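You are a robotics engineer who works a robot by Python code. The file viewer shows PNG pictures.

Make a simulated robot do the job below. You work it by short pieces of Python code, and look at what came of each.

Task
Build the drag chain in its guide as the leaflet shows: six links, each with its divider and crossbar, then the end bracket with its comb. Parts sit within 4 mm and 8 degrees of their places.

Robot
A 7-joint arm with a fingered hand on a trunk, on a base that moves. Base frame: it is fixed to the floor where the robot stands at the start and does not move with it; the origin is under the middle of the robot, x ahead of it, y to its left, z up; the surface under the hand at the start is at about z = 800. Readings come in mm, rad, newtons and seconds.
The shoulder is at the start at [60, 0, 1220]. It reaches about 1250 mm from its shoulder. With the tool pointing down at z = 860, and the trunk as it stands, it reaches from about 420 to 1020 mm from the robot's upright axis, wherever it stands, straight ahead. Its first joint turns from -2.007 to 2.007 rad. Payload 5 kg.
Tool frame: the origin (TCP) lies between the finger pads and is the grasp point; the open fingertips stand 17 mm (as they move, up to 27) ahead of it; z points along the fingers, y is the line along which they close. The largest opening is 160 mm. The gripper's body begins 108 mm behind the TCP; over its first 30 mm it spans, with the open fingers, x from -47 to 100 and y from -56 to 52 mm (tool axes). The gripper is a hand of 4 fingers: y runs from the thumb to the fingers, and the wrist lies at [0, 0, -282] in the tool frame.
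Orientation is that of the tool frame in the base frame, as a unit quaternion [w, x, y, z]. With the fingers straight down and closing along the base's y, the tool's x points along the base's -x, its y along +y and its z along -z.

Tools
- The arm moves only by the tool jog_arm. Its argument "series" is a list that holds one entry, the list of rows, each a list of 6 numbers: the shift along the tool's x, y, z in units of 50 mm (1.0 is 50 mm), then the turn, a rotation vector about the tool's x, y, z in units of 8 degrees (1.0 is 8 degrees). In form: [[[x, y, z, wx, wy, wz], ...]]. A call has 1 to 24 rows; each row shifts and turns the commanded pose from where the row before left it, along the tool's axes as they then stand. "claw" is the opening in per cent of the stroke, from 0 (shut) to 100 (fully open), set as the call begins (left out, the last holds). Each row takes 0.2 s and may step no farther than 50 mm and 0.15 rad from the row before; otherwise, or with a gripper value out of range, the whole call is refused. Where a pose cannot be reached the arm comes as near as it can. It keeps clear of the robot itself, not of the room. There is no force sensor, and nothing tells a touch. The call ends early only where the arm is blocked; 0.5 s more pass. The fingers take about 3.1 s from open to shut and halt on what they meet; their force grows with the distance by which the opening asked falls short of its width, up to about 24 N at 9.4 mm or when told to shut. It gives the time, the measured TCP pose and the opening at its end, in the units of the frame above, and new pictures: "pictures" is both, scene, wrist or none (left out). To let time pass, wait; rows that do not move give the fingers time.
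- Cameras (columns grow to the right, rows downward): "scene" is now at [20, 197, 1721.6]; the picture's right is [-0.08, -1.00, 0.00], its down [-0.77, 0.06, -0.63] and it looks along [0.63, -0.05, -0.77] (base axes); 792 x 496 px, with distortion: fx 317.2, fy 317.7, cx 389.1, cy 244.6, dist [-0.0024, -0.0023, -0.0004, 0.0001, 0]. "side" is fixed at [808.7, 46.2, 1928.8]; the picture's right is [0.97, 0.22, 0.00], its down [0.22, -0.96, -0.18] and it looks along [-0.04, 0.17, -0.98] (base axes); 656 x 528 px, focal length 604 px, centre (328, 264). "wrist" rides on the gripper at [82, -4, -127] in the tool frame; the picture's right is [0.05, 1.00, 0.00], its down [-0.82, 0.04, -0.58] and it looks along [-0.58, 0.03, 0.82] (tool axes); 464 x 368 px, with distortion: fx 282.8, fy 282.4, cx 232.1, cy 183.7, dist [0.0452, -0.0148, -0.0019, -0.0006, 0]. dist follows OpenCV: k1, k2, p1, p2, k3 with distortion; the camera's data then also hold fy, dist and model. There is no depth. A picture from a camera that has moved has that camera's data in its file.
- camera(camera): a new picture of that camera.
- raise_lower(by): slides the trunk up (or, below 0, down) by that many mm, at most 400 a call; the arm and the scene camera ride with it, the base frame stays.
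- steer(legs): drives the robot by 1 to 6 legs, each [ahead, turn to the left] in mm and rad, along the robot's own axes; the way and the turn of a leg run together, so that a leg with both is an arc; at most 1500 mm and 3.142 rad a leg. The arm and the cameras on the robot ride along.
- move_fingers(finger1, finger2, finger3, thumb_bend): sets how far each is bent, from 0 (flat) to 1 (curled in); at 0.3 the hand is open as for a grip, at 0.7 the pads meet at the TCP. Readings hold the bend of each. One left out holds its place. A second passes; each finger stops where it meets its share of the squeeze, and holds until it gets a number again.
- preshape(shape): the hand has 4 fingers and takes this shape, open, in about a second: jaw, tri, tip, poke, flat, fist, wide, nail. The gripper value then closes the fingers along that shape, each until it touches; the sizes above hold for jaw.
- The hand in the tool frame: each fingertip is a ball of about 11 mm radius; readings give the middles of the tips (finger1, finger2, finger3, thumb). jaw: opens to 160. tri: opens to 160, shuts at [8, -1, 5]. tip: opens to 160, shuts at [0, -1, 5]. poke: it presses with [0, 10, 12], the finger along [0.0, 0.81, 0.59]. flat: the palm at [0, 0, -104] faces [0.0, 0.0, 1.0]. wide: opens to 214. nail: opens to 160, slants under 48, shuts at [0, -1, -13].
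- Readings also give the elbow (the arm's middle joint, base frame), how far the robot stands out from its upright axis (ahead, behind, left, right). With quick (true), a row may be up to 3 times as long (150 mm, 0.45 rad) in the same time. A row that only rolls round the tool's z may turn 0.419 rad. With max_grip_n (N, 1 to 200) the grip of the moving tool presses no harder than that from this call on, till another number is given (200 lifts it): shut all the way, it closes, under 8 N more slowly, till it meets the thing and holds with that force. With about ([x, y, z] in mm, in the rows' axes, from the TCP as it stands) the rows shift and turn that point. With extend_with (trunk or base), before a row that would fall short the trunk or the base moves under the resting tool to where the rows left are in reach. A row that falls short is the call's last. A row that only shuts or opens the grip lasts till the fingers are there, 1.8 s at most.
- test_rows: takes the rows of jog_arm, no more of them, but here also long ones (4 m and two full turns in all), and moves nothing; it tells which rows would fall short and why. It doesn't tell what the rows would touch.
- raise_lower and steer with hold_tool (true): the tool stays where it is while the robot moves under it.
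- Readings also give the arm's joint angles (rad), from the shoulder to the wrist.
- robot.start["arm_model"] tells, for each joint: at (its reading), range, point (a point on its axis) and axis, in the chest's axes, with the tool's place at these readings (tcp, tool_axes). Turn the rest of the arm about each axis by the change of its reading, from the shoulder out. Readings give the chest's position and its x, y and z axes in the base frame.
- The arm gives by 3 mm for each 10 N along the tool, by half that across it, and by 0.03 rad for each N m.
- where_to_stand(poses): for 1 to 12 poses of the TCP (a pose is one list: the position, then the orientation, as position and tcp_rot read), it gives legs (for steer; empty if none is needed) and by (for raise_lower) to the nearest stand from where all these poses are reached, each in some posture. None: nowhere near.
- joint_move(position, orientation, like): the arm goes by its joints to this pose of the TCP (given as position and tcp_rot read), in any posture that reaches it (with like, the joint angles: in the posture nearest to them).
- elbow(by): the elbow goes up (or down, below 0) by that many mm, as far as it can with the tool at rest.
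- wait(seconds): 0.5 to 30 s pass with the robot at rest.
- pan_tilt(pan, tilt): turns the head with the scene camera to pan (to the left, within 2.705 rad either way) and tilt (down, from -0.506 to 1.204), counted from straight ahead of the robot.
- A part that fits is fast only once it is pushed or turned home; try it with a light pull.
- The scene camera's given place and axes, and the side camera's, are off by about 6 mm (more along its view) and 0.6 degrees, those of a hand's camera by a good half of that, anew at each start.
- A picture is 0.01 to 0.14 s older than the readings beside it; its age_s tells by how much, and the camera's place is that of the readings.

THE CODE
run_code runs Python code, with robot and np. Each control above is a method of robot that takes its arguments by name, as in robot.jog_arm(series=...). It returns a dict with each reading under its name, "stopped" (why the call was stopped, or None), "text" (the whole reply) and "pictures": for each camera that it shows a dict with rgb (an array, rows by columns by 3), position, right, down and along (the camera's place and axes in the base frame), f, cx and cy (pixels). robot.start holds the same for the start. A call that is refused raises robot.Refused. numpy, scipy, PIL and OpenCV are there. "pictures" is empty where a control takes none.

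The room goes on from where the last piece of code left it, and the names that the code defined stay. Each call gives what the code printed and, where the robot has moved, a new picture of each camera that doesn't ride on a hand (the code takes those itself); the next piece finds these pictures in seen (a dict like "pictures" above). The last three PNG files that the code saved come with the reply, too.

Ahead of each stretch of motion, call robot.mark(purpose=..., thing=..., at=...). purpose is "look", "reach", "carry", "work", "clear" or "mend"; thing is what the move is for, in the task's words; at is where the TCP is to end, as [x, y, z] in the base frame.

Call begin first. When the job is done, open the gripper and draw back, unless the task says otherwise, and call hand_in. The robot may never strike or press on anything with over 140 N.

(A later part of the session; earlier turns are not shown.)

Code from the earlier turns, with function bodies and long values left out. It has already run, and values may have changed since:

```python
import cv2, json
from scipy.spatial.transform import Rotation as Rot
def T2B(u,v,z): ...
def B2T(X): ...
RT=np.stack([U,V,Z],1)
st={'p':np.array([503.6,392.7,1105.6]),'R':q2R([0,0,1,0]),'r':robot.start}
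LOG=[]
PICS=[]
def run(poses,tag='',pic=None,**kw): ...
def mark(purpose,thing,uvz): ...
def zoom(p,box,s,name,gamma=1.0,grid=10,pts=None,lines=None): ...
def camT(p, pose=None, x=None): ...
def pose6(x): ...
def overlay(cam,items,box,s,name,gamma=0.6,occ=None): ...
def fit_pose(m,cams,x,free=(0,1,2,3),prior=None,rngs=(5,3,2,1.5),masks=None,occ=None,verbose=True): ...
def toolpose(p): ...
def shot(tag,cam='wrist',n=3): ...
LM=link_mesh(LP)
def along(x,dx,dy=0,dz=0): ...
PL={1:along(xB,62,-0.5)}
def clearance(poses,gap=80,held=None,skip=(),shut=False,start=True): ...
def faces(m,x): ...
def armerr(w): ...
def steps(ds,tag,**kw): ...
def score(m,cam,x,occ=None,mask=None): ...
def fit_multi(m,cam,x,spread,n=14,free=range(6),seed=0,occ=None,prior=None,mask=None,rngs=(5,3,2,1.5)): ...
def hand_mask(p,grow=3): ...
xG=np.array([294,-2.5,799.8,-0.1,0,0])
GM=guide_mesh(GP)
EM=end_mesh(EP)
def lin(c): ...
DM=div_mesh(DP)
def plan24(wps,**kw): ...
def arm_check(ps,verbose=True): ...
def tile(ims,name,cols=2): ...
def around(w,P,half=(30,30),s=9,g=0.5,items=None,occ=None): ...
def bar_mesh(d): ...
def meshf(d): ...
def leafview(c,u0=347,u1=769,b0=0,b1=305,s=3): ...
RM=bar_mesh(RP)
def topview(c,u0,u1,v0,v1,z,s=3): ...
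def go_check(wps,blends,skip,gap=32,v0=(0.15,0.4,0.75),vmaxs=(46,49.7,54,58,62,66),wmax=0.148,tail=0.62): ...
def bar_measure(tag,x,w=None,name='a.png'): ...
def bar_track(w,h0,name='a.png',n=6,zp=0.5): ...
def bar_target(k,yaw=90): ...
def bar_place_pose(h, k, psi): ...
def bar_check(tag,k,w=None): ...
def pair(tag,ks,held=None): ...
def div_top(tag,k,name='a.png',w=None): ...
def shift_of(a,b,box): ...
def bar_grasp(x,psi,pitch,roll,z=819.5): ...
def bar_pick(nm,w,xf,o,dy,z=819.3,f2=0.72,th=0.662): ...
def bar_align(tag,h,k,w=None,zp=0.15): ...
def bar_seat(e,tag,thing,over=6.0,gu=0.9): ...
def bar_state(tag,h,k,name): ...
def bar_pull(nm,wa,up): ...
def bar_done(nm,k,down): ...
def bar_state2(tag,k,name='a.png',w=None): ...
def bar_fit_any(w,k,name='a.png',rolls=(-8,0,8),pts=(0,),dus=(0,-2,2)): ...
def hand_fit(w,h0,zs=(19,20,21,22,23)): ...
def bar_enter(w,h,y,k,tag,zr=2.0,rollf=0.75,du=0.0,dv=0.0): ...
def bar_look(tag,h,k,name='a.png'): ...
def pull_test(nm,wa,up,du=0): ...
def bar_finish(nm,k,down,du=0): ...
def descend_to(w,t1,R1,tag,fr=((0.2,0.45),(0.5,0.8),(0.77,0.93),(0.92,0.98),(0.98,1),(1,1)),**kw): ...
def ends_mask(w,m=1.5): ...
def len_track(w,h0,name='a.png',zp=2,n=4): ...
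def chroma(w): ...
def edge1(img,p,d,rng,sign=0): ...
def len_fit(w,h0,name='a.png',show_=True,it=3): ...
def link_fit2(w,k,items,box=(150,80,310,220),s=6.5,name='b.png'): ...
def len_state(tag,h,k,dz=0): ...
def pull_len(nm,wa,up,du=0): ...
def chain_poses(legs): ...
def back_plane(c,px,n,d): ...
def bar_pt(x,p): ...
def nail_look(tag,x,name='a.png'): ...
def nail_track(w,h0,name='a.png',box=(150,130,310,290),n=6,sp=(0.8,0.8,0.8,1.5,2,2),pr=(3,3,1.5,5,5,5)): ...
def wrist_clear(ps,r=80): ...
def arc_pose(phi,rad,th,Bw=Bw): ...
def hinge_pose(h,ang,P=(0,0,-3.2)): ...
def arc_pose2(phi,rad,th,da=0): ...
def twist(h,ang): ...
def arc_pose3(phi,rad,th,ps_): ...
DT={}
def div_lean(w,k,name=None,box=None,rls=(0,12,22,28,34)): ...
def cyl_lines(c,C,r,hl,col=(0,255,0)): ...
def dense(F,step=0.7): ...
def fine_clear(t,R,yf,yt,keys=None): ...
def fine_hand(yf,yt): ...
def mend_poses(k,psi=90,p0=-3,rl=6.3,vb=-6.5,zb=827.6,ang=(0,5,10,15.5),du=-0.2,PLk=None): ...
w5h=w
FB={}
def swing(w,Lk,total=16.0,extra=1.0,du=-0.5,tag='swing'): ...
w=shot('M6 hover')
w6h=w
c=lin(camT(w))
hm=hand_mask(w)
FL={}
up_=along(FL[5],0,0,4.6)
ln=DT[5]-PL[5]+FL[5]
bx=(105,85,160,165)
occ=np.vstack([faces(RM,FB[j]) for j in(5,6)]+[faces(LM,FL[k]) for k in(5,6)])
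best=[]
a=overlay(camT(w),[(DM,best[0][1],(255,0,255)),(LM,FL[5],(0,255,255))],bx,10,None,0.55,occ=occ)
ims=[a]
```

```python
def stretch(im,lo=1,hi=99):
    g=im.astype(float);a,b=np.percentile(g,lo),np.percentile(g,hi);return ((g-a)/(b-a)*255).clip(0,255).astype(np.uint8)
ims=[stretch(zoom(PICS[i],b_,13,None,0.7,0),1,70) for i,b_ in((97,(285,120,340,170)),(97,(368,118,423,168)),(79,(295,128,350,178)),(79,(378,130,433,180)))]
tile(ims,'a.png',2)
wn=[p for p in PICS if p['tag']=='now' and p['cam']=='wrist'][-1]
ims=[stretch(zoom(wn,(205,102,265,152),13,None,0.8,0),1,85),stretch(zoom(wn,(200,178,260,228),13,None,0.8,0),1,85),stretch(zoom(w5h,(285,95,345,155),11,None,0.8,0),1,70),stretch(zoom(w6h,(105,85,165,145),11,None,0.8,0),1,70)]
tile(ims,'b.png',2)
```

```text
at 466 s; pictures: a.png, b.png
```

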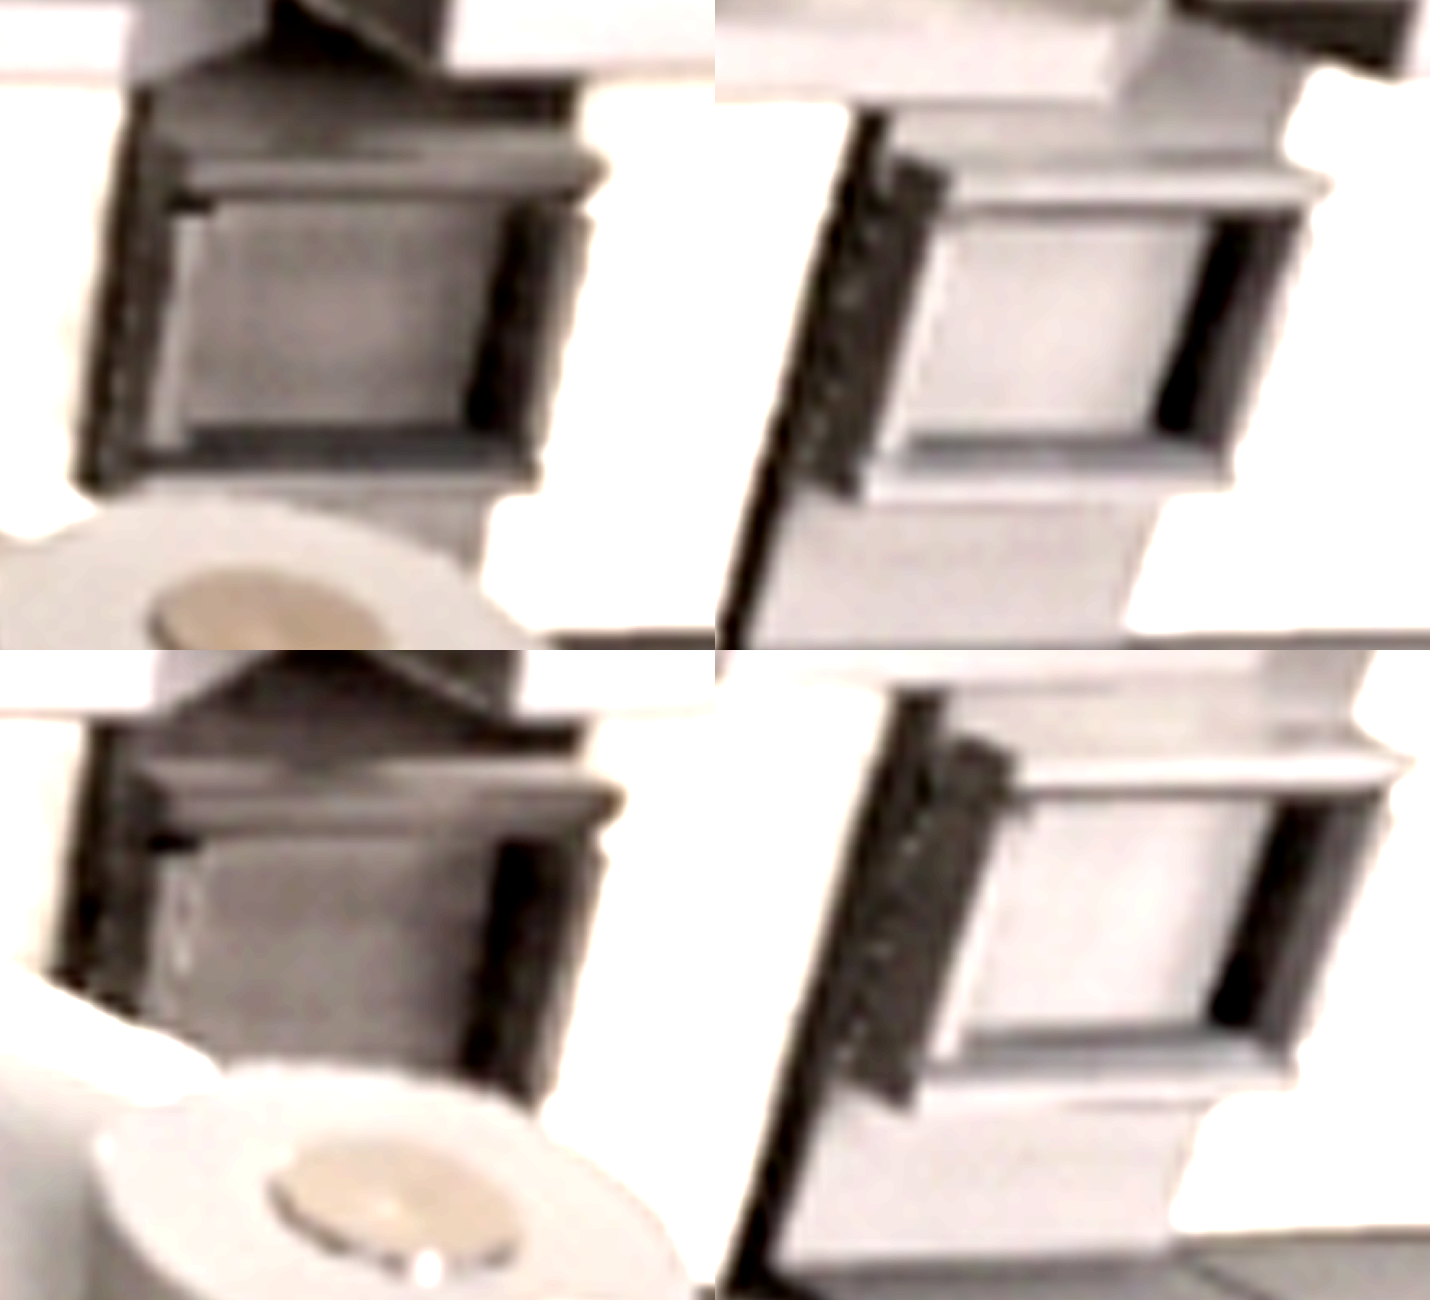

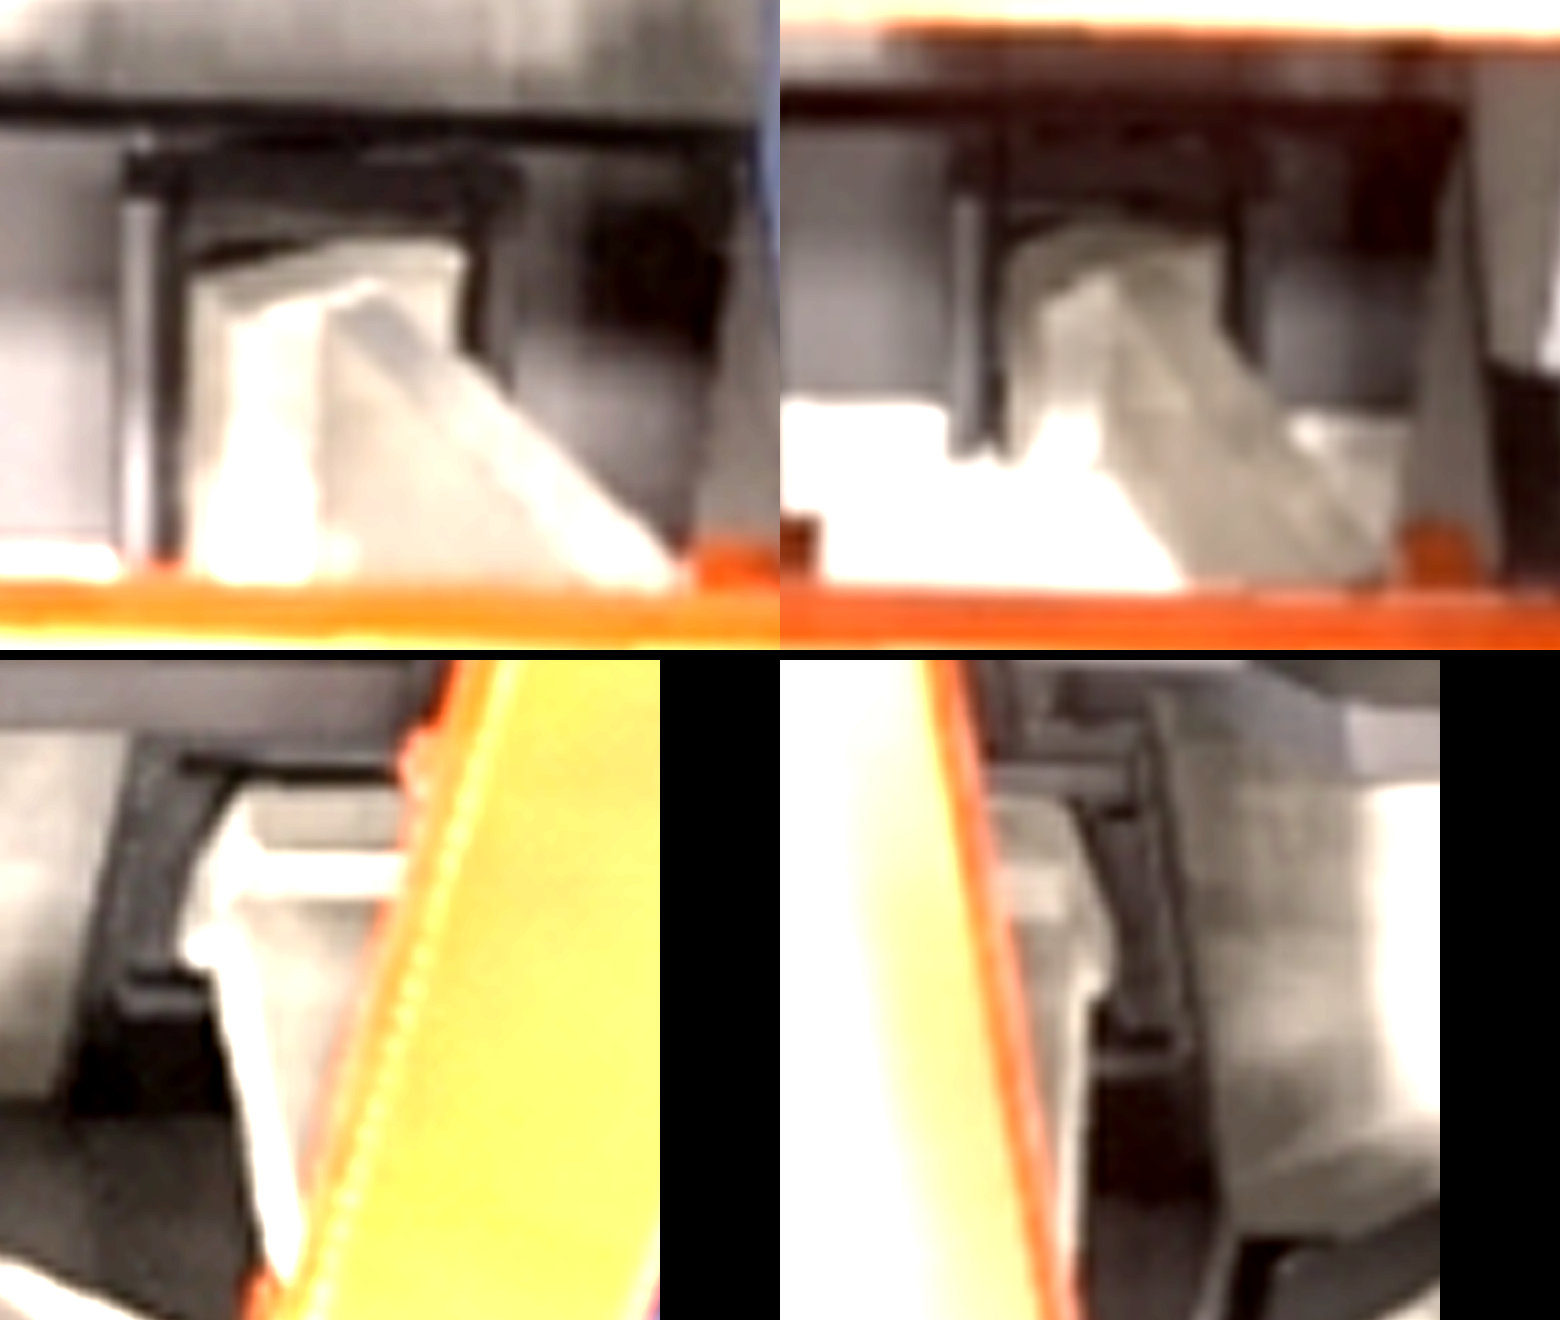

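```python
mp,piv=mend_poses(6,psi=87.5,p0=-4,rl=6.3,vb=-7.8,zb=829.0,du=1.1)
t,R=mp[0];Rt=RT.T@R;td,Rd=pose6(DT[6])
print('balls in link',t+Rt@[0,16.5,6]-PL[6][:3],t+Rt@[0,-21,4]-PL[6][:3])
print('balls in divider frame',Rd.T@(t+Rt@[0,16.5,6]-td),Rd.T@(t+Rt@[0,-21,4]-td))
for dz in(20,12,6,0): print(' open dz',dz,fine_clear(t+[0,0,dz],R,24.5,-25.7))
for (t,R),dz in zip(mp,(0,-1,-1.2,-1.2)): print(' shut',t.round(1),fine_clear(t+[0,0,dz],R,16.5,-21))
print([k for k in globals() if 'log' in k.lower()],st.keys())
```

```text
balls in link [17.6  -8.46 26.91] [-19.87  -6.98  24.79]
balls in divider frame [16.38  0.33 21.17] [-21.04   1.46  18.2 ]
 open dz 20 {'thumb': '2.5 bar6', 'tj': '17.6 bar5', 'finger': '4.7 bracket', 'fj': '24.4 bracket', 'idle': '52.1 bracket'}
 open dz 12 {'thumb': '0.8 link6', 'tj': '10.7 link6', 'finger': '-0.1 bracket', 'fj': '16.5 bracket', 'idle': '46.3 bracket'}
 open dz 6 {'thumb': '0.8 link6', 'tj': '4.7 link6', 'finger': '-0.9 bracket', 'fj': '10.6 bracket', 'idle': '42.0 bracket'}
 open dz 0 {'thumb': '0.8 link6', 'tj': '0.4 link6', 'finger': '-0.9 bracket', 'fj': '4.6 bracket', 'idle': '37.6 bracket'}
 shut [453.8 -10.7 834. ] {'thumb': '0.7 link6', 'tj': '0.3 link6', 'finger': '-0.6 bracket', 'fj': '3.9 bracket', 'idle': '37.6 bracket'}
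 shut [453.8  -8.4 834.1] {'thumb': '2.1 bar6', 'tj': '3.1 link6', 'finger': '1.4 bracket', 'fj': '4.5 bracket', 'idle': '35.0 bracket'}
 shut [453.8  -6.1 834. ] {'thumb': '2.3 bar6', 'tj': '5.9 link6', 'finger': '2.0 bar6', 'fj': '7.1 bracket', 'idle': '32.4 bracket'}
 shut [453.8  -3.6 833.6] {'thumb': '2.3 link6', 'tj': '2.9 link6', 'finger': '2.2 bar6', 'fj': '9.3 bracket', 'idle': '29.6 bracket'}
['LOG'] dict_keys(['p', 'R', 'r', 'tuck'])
at 466 s; pictures: none, as the robot has not moved
```

```python
occ=np.vstack([faces(RM,FB[6]),faces(LM,FL[6])])
FE=fit_multi(EM,c,np.array([518.5,-1,803.5,0,0,0]),[1,0.8,0,0.4,0,0],n=7,free=(0,1,3),prior=[3,3,1,1,1,1],occ=occ,mask=hm,rngs=(2.5,1.5,1.2))
overlay(camT(w),[(EM,FE,(0,255,0)),(LM,FL[6],(0,255,255)),(GM,xG,(255,0,255))],(190,50,430,180),6,'a.png',0.55,occ=np.vstack([occ,faces(EM,FE),faces(GM,xG)]))
print(len(LOG),type(LOG[-1]))
for e in LOG:
    tag=e[0] if isinstance(e,(tuple,list)) else e.get('tag');r_=e[1] if isinstance(e,(tuple,list)) else e
    if isinstance(r_,dict) and 'bend' in r_ and r_.get('shape')=='tip' and 215<r_['time']<330 and r_['bend'][1]>0.63: print(tag,r_['time'],r_['finger_gap'],r_['bend'],r_['fingertips'][1][1],r_['fingertips'][3][1],r_['fingertips'][0][1:])
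```

```text
best [517.68  -0.78 803.5   -0.07   0.     0.  ] score 4.65
233 <class 'dict'>
at 466 s; pictures: a.png
```

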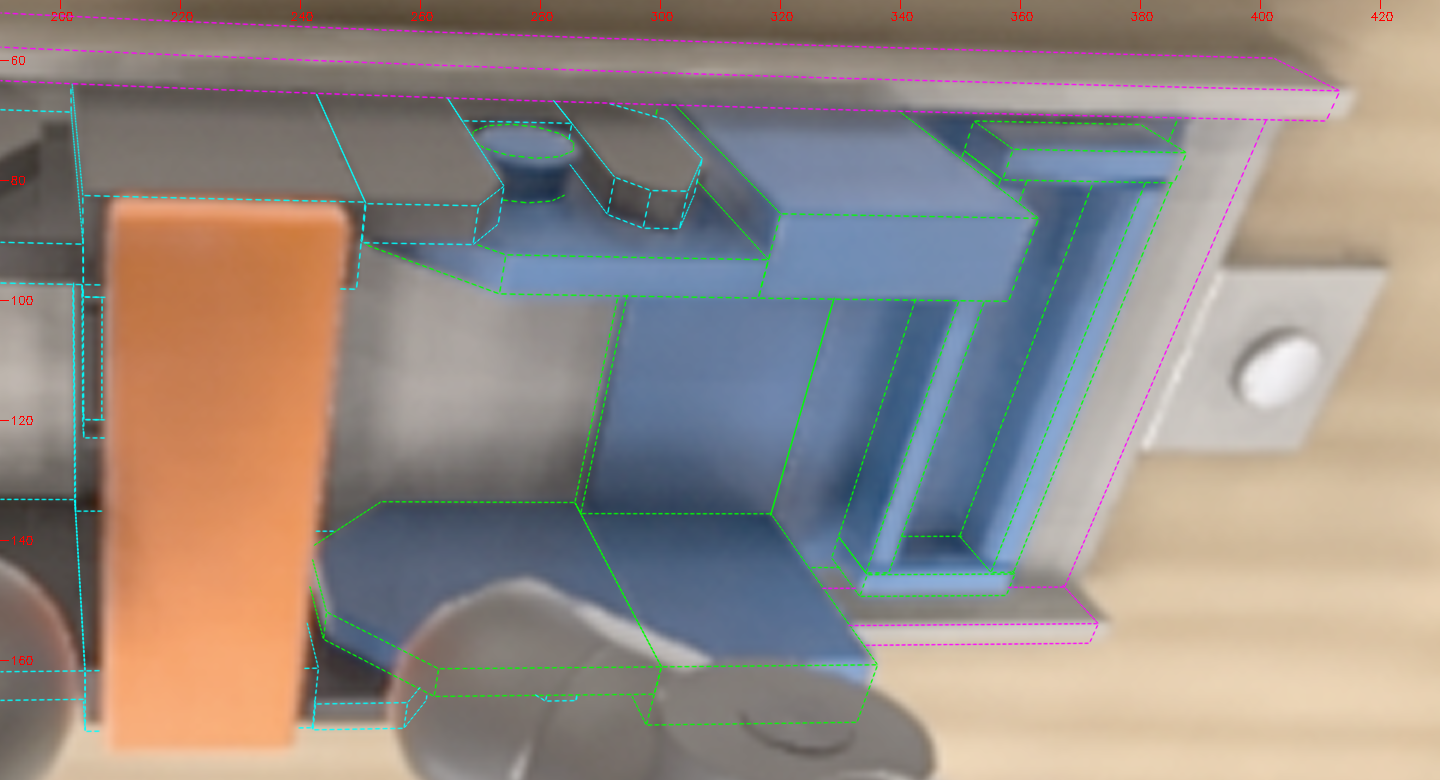

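```python
print(LOG[-1].keys())
for e in LOG[85:175]:
    print({k:(np.round(v,2).tolist() if isinstance(v,(np.ndarray,list)) else v) for k,v in e.items() if k in('tag','time','t','finger_gap','gap','bend')}) if ('D' in str(e.get('tag')) or 'div' in str(e.get('tag')) or 'pinch' in str(e.get('tag')) or 'grip' in str(e.get('tag'))) else None
```

```text
dict_keys(['tag', 'cp', 'cR', 'r'])
{'tag': 'D2 carry'}
{'tag': 'D2 seat'}
{'tag': 'D2 open'}
{'tag': 'D6 hover'}
{'tag': 'D6 down'}
{'tag': 'D6 trim'}
{'tag': 'D6 grip'}
{'tag': 'D6 carry'}
{'tag': 'D6 seat'}
{'tag': 'D6 open'}
{'tag': 'D5 hover'}
{'tag': 'D5 down'}
{'tag': 'D5 grip'}
{'tag': 'D5 carry'}
{'tag': 'D5 seat'}
{'tag': 'D5 open'}
{'tag': 'D1 hover'}
{'tag': 'D1 down'}
{'tag': 'D1 grip'}
{'tag': 'D1 carry'}
{'tag': 'D1 seat'}
{'tag': 'D1 open'}
{'tag': 'D4 hover'}
{'tag': 'D4 down'}
{'tag': 'D4 grip'}
{'tag': 'D4 carry'}
{'tag': 'D4 seat'}
{'tag': 'D4 home'}
{'tag': 'D4 open'}
{'tag': 'B3 grip'}
{'tag': 'B3 grip2'}
{'tag': 'to D2 top'}
{'tag': 'D press'}
{'tag': 'D around'}
{'tag': 'D trim'}
{'tag': 'D pinch'}
{'tag': 'D pull'}
{'tag': 'D back'}
{'tag': 'D back open'}
{'tag': 'B1 grip'}
{'tag': 'B1 grip2'}
{'tag': 'B2 grip'}
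{'tag': 'B2 grip2'}
{'tag': 'B2 regrip'}
{'tag': 'B4 grip'}
at 466 s; pictures: none, as the robot has not moved
```

```python
import types
L6=np.array([456.05,-0.65,803.7,0,0,0])
mp,piv=mend_poses(6,psi=87.5,p0=-4,rl=6.3,vb=-7.6,zb=829.0,du=1.1,PLk=L6)
mark('mend','divider of link 6',mp[0][0])
descend_to(w6h,mp[0][0],mp[0][1],'down 6',fr=((0.12,0.7),(0.36,1),(0.62,1),(0.83,1),(0.95,1),(1,1)))
def in_link(tag,k,xb,name='a.png',bx=(110,90,370,250)):
    w=shot(tag);c=lin(camT(w));hm=hand_mask(w);ft=w['r']['fingertips']
    Lk=np.r_[xb[:3]-[0,0,30.0],0,0,0]
    xb=fit_multi(RM,c,xb,[0.8,0.6,0.4,0.3,0,0],free=(0,1,2,3),n=7,mask=hm,occ=faces(LM,Lk),prior=[3,3,1,1,2,2],rngs=(2.5,1.5,1.2))
    Lk=np.r_[xb[:3]-[0,0,30.0],0,0,0];occ=np.vstack([faces(RM,xb),faces(GM,xG)]+[faces(LM,along(Lk,d)) for d in(-62.3,62.3)])
    Lk=fit_pose(LM,[camT(w)],Lk,free=(0,1,2,3,5),prior=[1,1.5,1,0.7,1,2],occ=occ,rngs=(2.5,1.5,1.2),masks=[hm],verbose=False)
    t,R=toolpose(w);t=B2T(t);Rt=RT.T@R;print('link',Lk,'tcp',t.round(1),'err',armerr(w).round(1),'tips',ft[1],ft[3],'bend',w['r']['bend'])
    print('tips in link: finger',(t+Rt@ft[1]-Lk[:3]).round(1),'thumb',(t+Rt@ft[3]-Lk[:3]).round(1),'idle',(t+Rt@ft[0]-Lk[:3]).round(1))
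    overlay(camT(w),[(RM,xb,(0,255,0)),(LM,Lk,(0,255,255))],bx,5,name,0.55,occ=np.vstack([occ,faces(LM,Lk)]));return w,xb,Lk
w,xb,Lk=in_link('M6 around',6,FB[6]+[0,0,0.8,0,0,0])
```

```text
move [  1.4    0.82 -32.11] [-0.8   0.04 -2.51]
[down 6] t=467.3 at [457.55  -7.83 834.4 ] err [-0.3  -1.52 -0.55] ang [-0.26  0.01  0.25] gap 26.7 stopped None
best [455.5   -1.15 832.26 -90.31   0.     0.  ] score 8.66
link [455.78  -0.58 802.75   0.51   0.     0.19] tcp [457.5  -7.6 834.2] err [-0.4 -1.3 -0.8] tips [-0.2, 24.5, 6.4] [0.4, -26.5, 4.1] bend [0.01, 0.63, 0.02, 0.63]
tips in link: finger [26.7 -8.4 27.8] thumb [-24.2  -6.1  24.4] idle [125.   20.2  57.5]
at 467 s; pictures: scene, side, a.png
```

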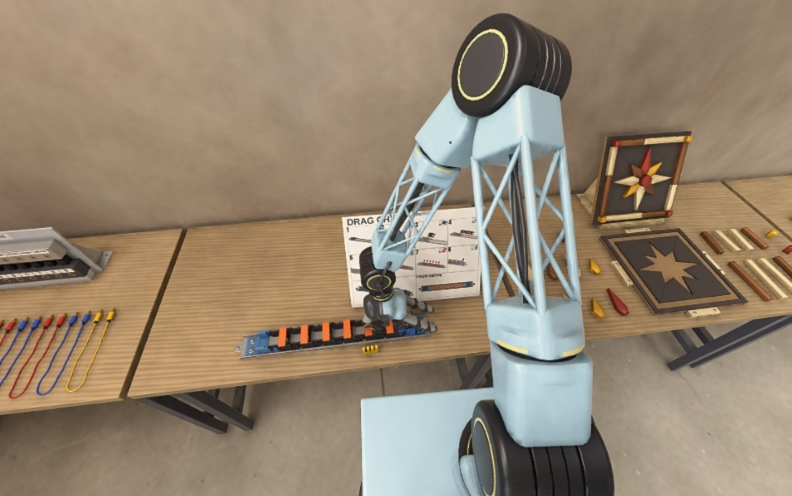

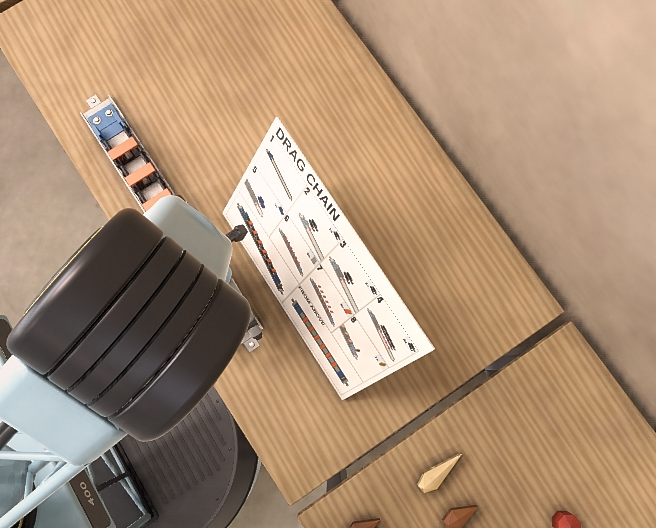

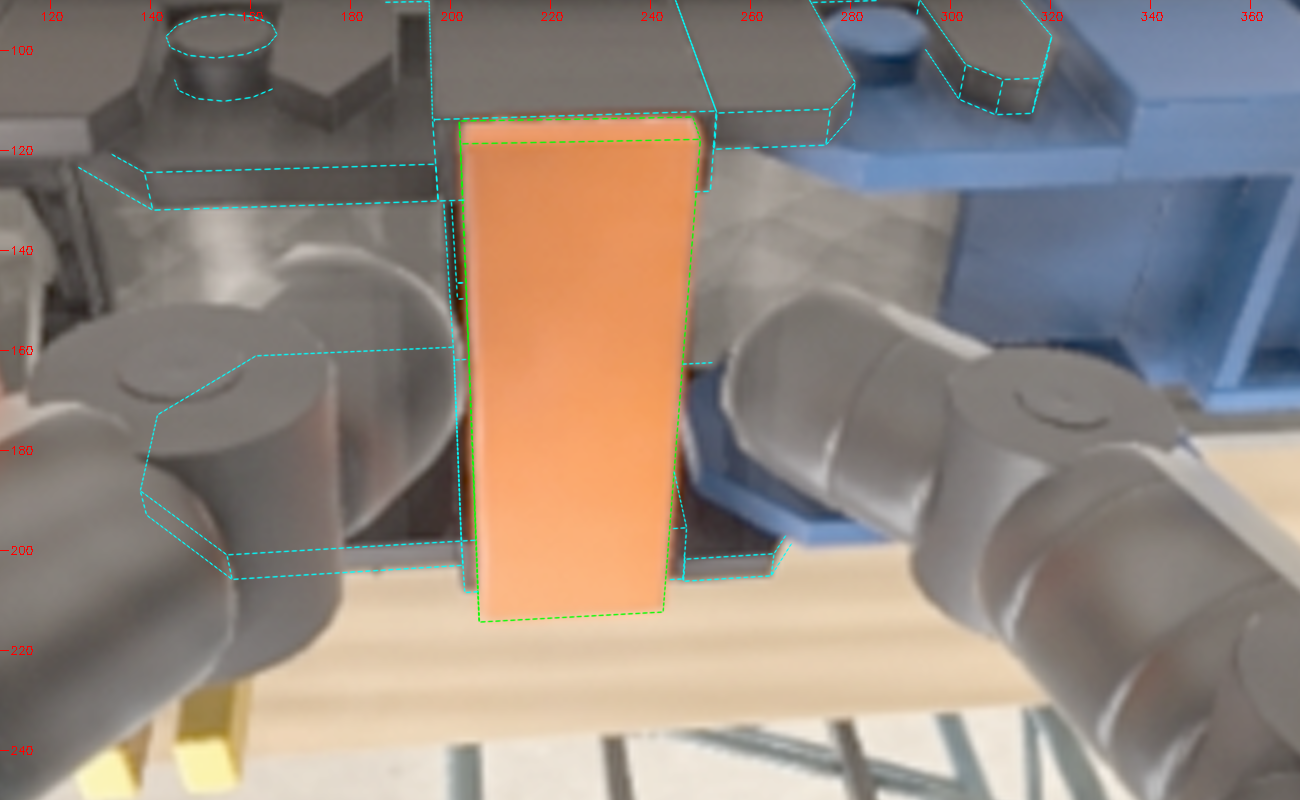

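```python
steps([(-0.9,-0.6,0.2),(-0.9,-0.6,0.2),(-0.9,-0.6,0.2),(-0.9,-0.6,0.2),(-0.9,-0.6,0.2)],'pinch 6',claw=5,max_grip_n=8)
w,xb,Lk=in_link('M6 pinch',6,xb)
ims=[zoom(p,(130,125,350,225),6,None,0.5,10) for p in (PICS[96],w)]
for im in ims:
    for x in(160,170,300,310,320): cv2.line(im,(int((x-130)*6),150),(int((x-130)*6),330),(0,255,0),1)
tile(ims,'b.png',1)
```

```text
[pinch 6] t=468.8 at [457.68  -7.98 834.8 ] err [ 0.73 -1.06 -0.35] ang [-0.16 -0.03  0.41] gap 12.8 stopped None
best [457.62  -1.15 832.31 -90.26   0.     0.  ] score 8.35
link [457.81  -0.47 802.88   0.47   0.     0.29] tcp [457.7  -8.1 833.9] err [ 0.8 -1.2 -1.2] tips [-0.3, 16.8, 6.4] [0.5, -18.2, 4.0] bend [0.16, 0.67, 0.15, 0.67]
tips in link: finger [17.3 -8.9 26.5] thumb [-17.7  -6.8  25.1] idle [107.7  18.7  42.3]
at 469 s; pictures: scene, side, a.png, b.png
```

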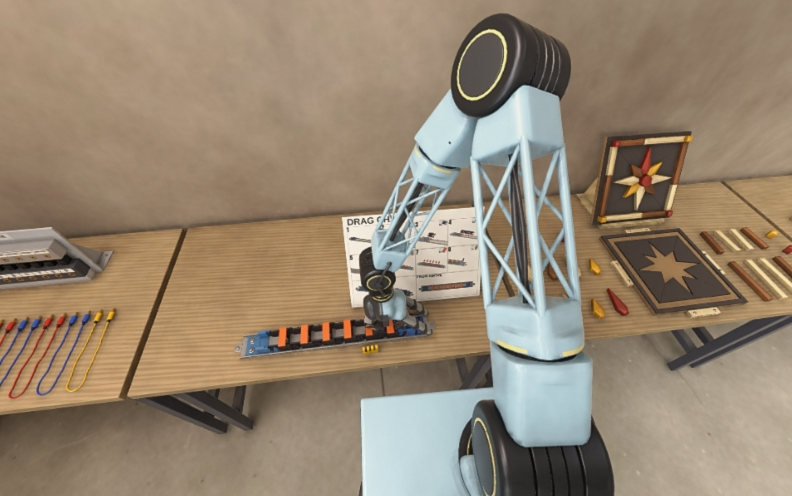

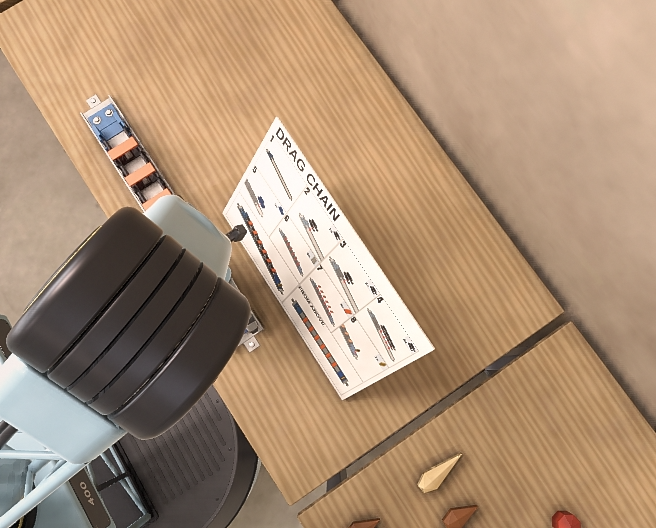

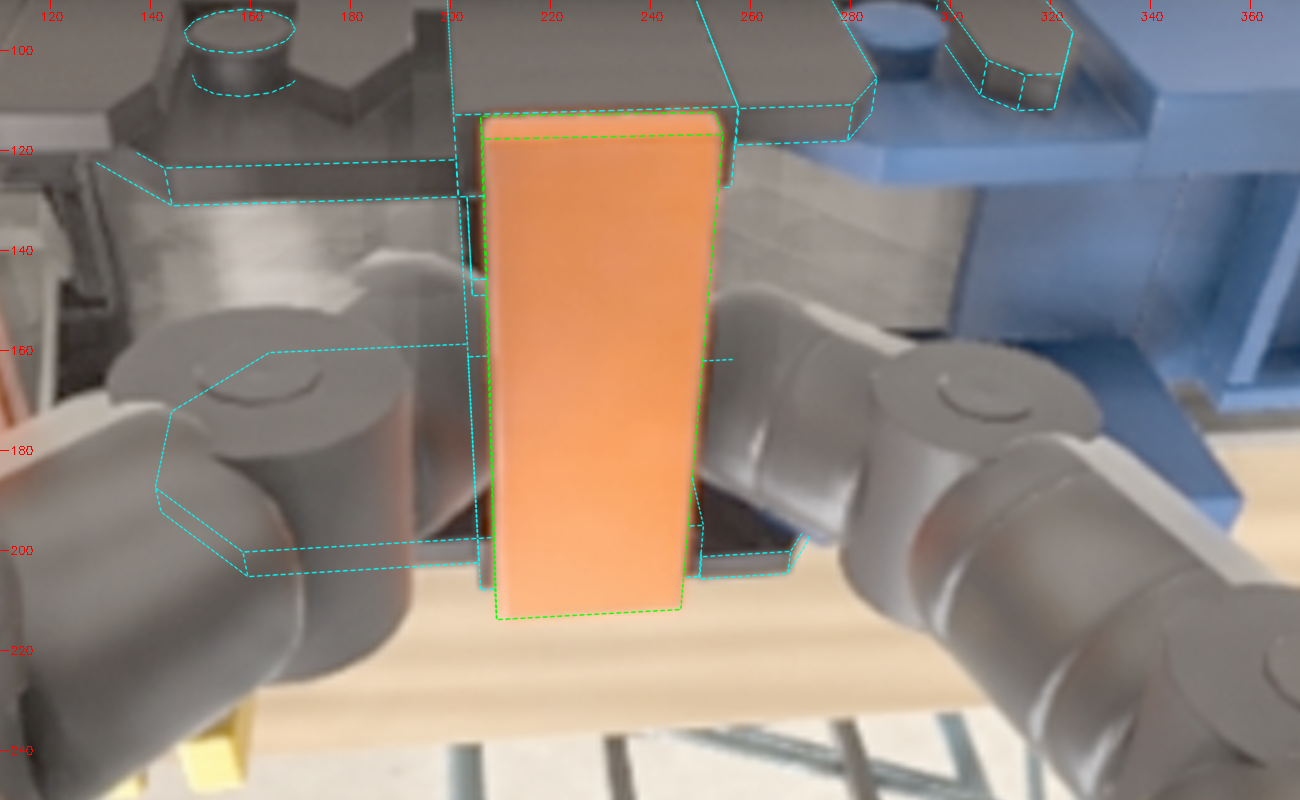

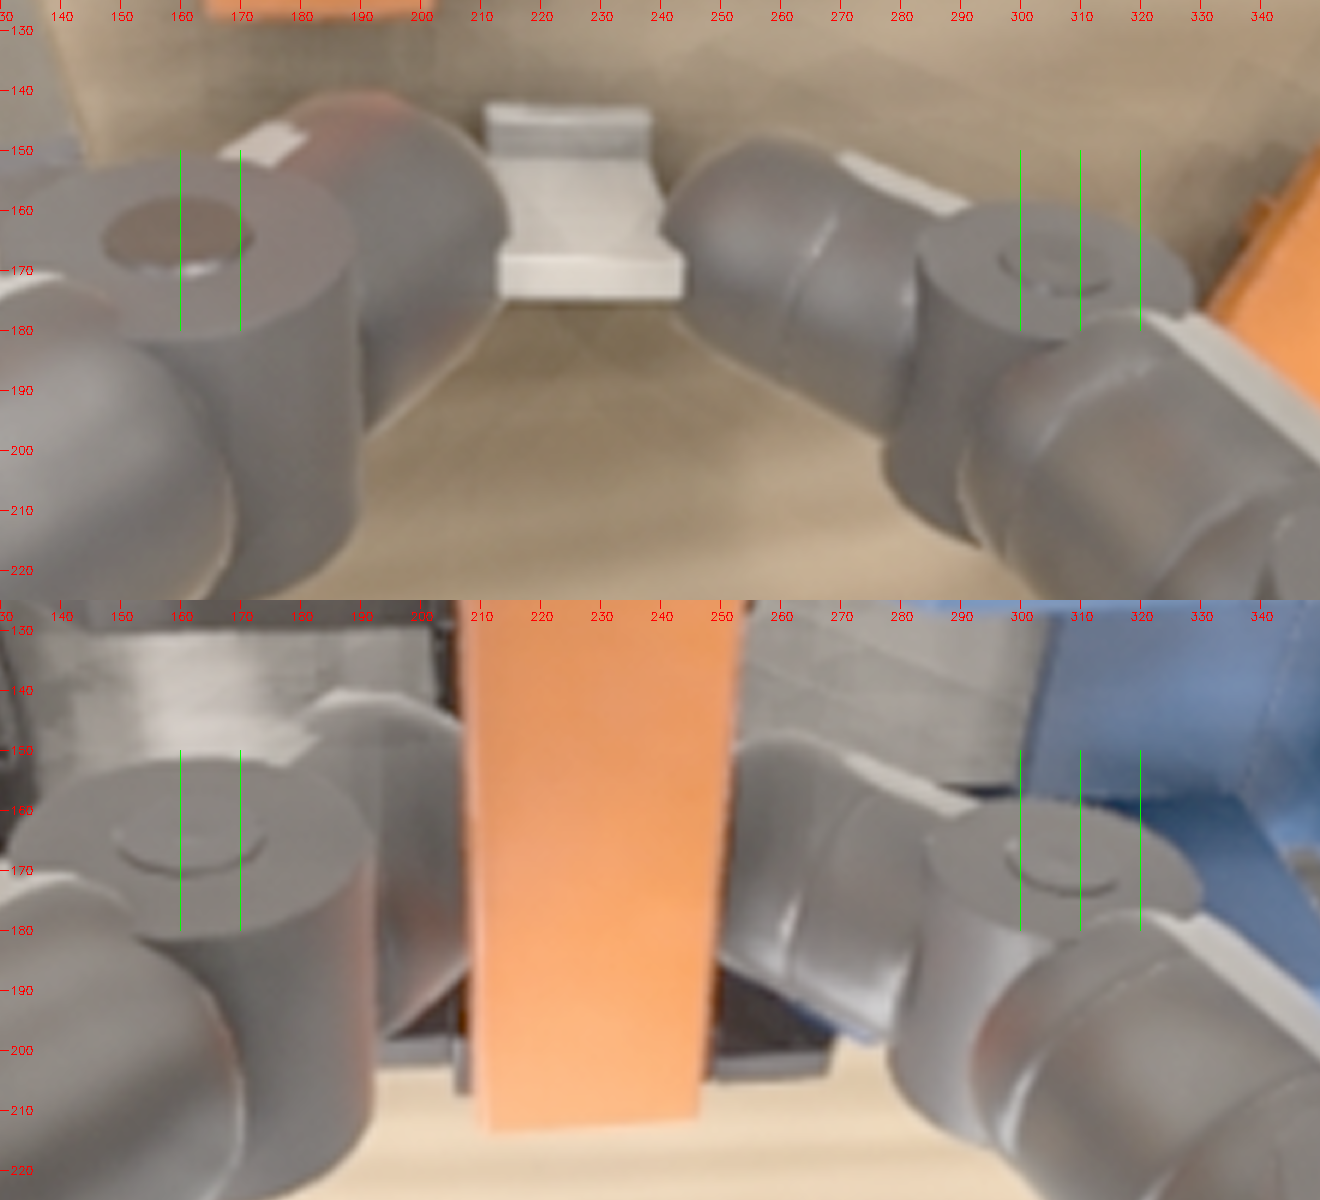

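```python
def swing(w,Lk,total=16.5,extra=0.4,du=-0.6,pre=1.4,zp=5.5):
    t,R=toolpose(w);t=B2T(t);piv=Lk[:3]+[0,-5,zp];p0=B2T(st['p']);R0=st['R'].copy();ps=[]
    for f,g in((0.0,0.75),(0.08,1),(0.24,1),(0.43,1),(0.62,1),(0.8,1),(0.93,1),(1,1)):
        Q=Rot.from_rotvec([-np.radians(total*f),0,0]).as_matrix();d=piv+Q@(t-piv)-t+np.array([du*g,extra*f,-pre*g])
        ps.append((T2B(*(p0+d)),RT@Q@RT.T@R0))
    print('end shift',d.round(1),clearance(ps,gap=16,skip=('chain',)));arm_check(ps)
    return ps
ps=swing(w,Lk)
mark('mend','divider of link 6',B2T(ps[-1][0]))
run(ps,'swing 6')
w,xb,Lk=in_link('M6 swung',6,xb+[0,0.5,0.7,0,0,0])
```

```text
end shift [-0.6  7.8 -1.7] {'leaflet': (8.5, 8, [84.0, -4.0, -135.0]), 'table': (14.4, 8, [0.0, -20.0, 4.0]), 'forearm': (78.6, 8, None), 'guide end': (23.1, 8, [30.0, 124.0, -14.0])}
forearm (78.6, 7) end q [ 0.24  0.98  0.73  2.16  2.27 -0.8  -0.42] margin [1.72 1.12 1.83 0.2  0.59 1.2  2.58] min|j6| 0.49 max step [0.04 0.03 0.04 0.04 0.08 0.06 0.1 ] elbow [ 691.   40. 1470.]
[swing 6] t=470.8 at [456.14  -0.64 833.4 ] err [-0.21 -1.49 -0.05] ang [-0.23 -0.26  0.16] gap 12.9 stopped None
best [456.96   0.49 833.5  -89.69   0.     0.  ] score 9.48
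link [457.59   0.88 803.6    0.82   0.     0.62] tcp [456.6  -0.7 833.5] err [ 0.2 -1.5  0.1] tips [-0.3, 16.8, 6.4] [-0.1, -18.3, 4.0] bend [0.27, 0.67, 0.27, 0.67]
tips in link: finger [16.4 -4.1 26. ] thumb [-18.7  -3.   24.1] idle [94.6 24.7 25.9]
at 471 s; pictures: scene, side, a.png
```

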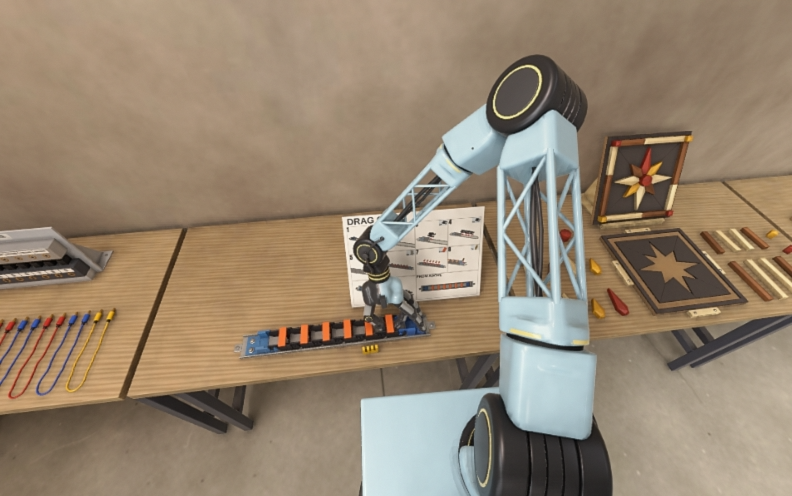

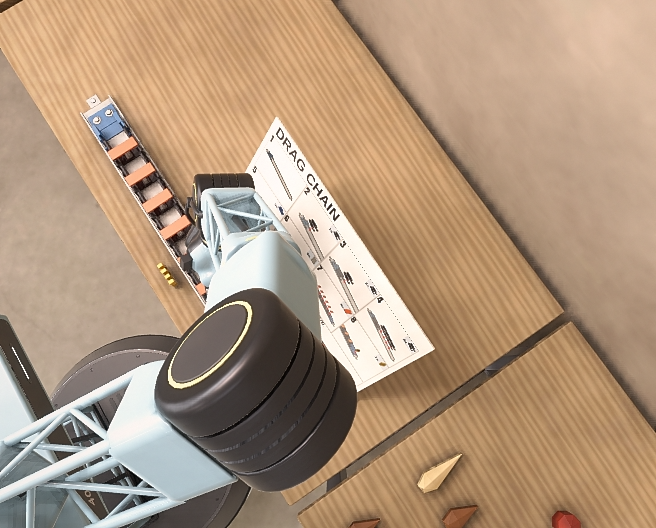

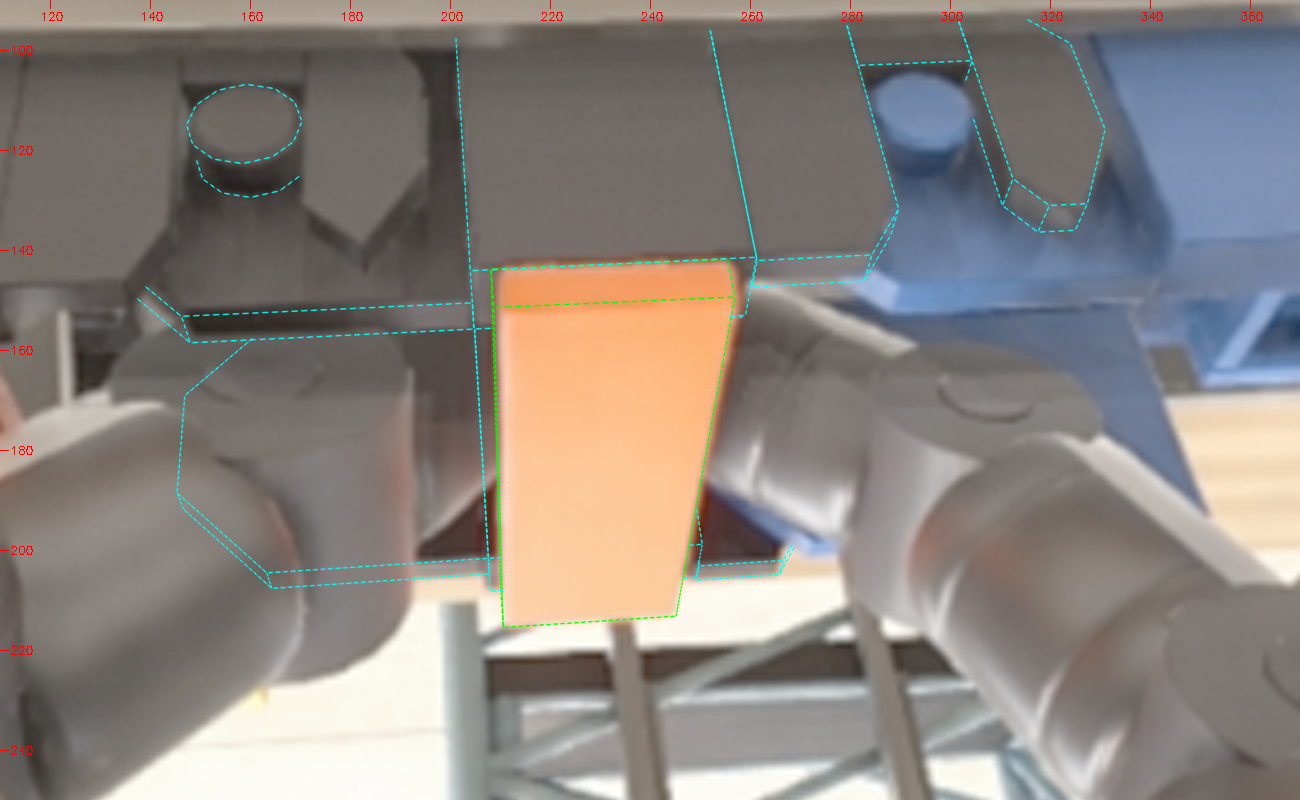

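```python
mark('mend','divider of link 6',B2T(st['p'])+[0,3.6,-0.7])
steps([(0,0.8,-0.2),(0,2.0,-0.4),(0,3.0,-0.6),(0,3.6,-0.7)],'further')
w,xb,Lk=in_link('M6 further',6,xb)
```

```text
[further] t=471.9 at [455.46   2.42 832.5 ] err [-0.89 -2.02 -0.25] ang [-0.23 -0.26  0.16] gap 13.2 stopped None
best [457.02   0.06 833.56 -90.24   0.     0.  ] score 10.28
link [457.42   0.91 803.72   0.09   0.     0.97] tcp [456.3   2.1 832.5] err [-0.1 -2.4 -0.2] tips [-0.3, 16.8, 6.4] [-0.1, -18.3, 4.0] bend [0.27, 0.68, 0.27, 0.67]
tips in link: finger [16.3 -1.4 25. ] thumb [-18.9  -0.3  23. ] idle [94.5 27.3 24.9]
at 472 s; pictures: scene, side, a.png
```

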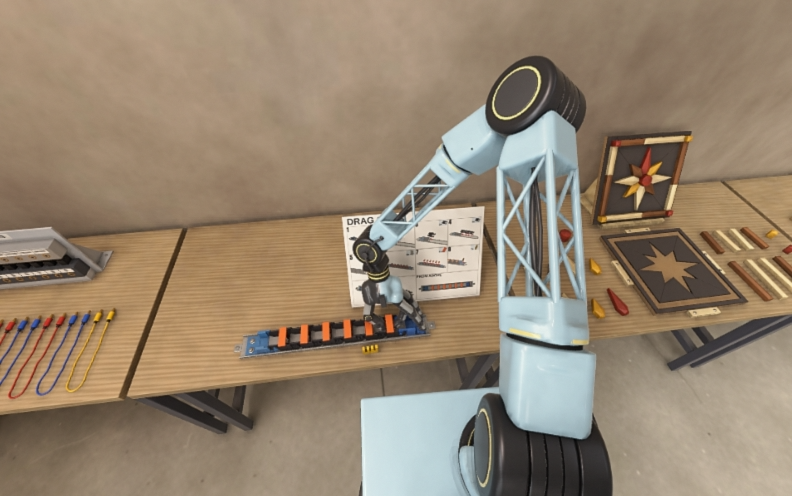

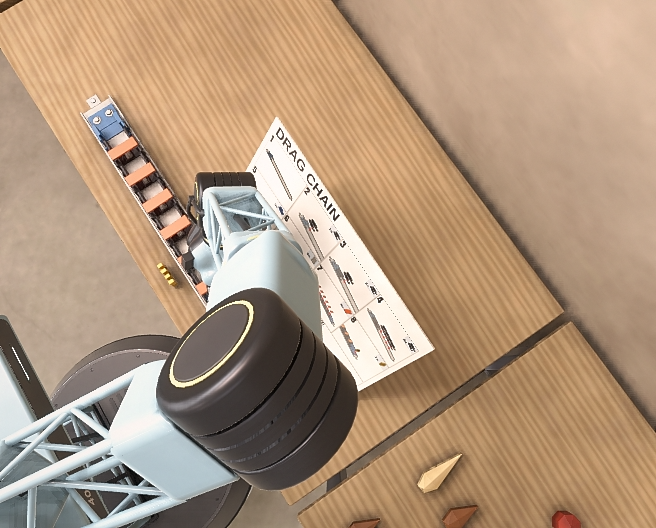

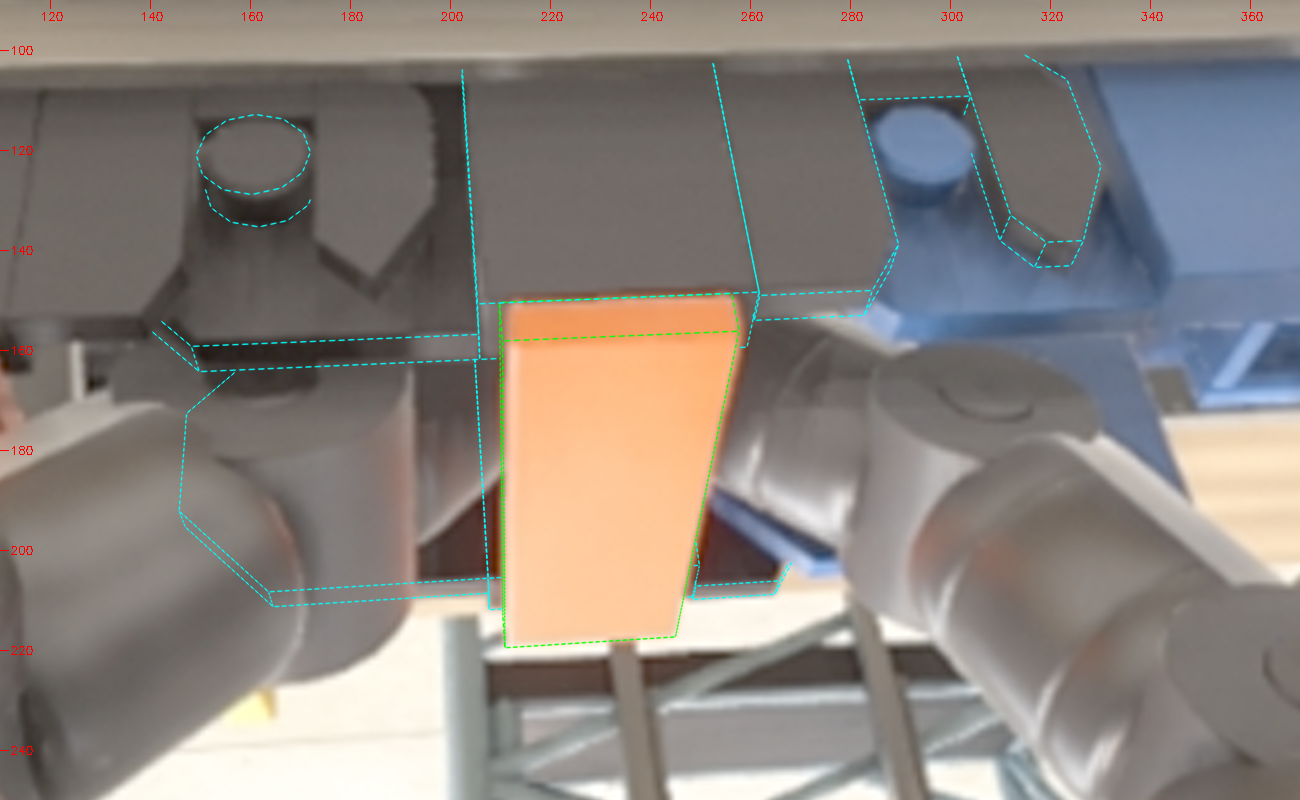

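```python
steps([(0,0.8,0),(0,1.3,0)],'last mm')
w,xb,Lk=in_link('M6 last',6,xb)
steps([(0,0,0.2),(0.5,-0.3,0.6),(1.0,-0.7,1.0),(1.2,-0.8,1.2),(1.2,-0.8,1.2)],'open 6',claw=17)
w,xb,Lk=in_link('M6 open',6,xb,name='b.png')
```

```text
[last mm] t=472.8 at [456.4    3.03 830.7 ] err [ 0.05 -2.72 -2.05] ang [-0.3  -0.08  0.28] gap 13.2 stopped None
best [456.83  -1.62 833.57 -90.6    0.     0.  ] score 10.24
link [457.08  -1.41 803.61  -1.02   0.     0.54] tcp [456.7   3.2 832.1] err [ 0.4 -2.6 -0.7] tips [-0.3, 16.8, 6.4] [-0.1, -18.3, 4.0] bend [0.27, 0.68, 0.27, 0.67]
tips in link: finger [17.   2.  24.6] thumb [-18.1   3.1  22.7] idle [95.2 30.9 24.2]
[open 6] t=475.4 at [458.08   4.6  833.9 ] err [ 0.53 -0.34 -0.05] ang [-0.14 -0.05  0.13] gap 26.9 stopped None
best [456.32  -0.74 833.54 -89.03   0.     0.  ] score 3.26
link [456.19   0.44 803.82  -0.07   0.     0.17] tcp [458.    4.1 834.6] err [ 0.4 -0.9  0.6] tips [0.1, 24.7, 6.6] [-0.1, -28.1, 3.6] bend [0.01, 0.63, 0.01, 0.63]
tips in link: finger [27.   1.4 27.4] thumb [-25.7   2.3  24.2] idle [125.4  36.   48.2]
at 475 s; pictures: scene, side, a.png, b.png
```

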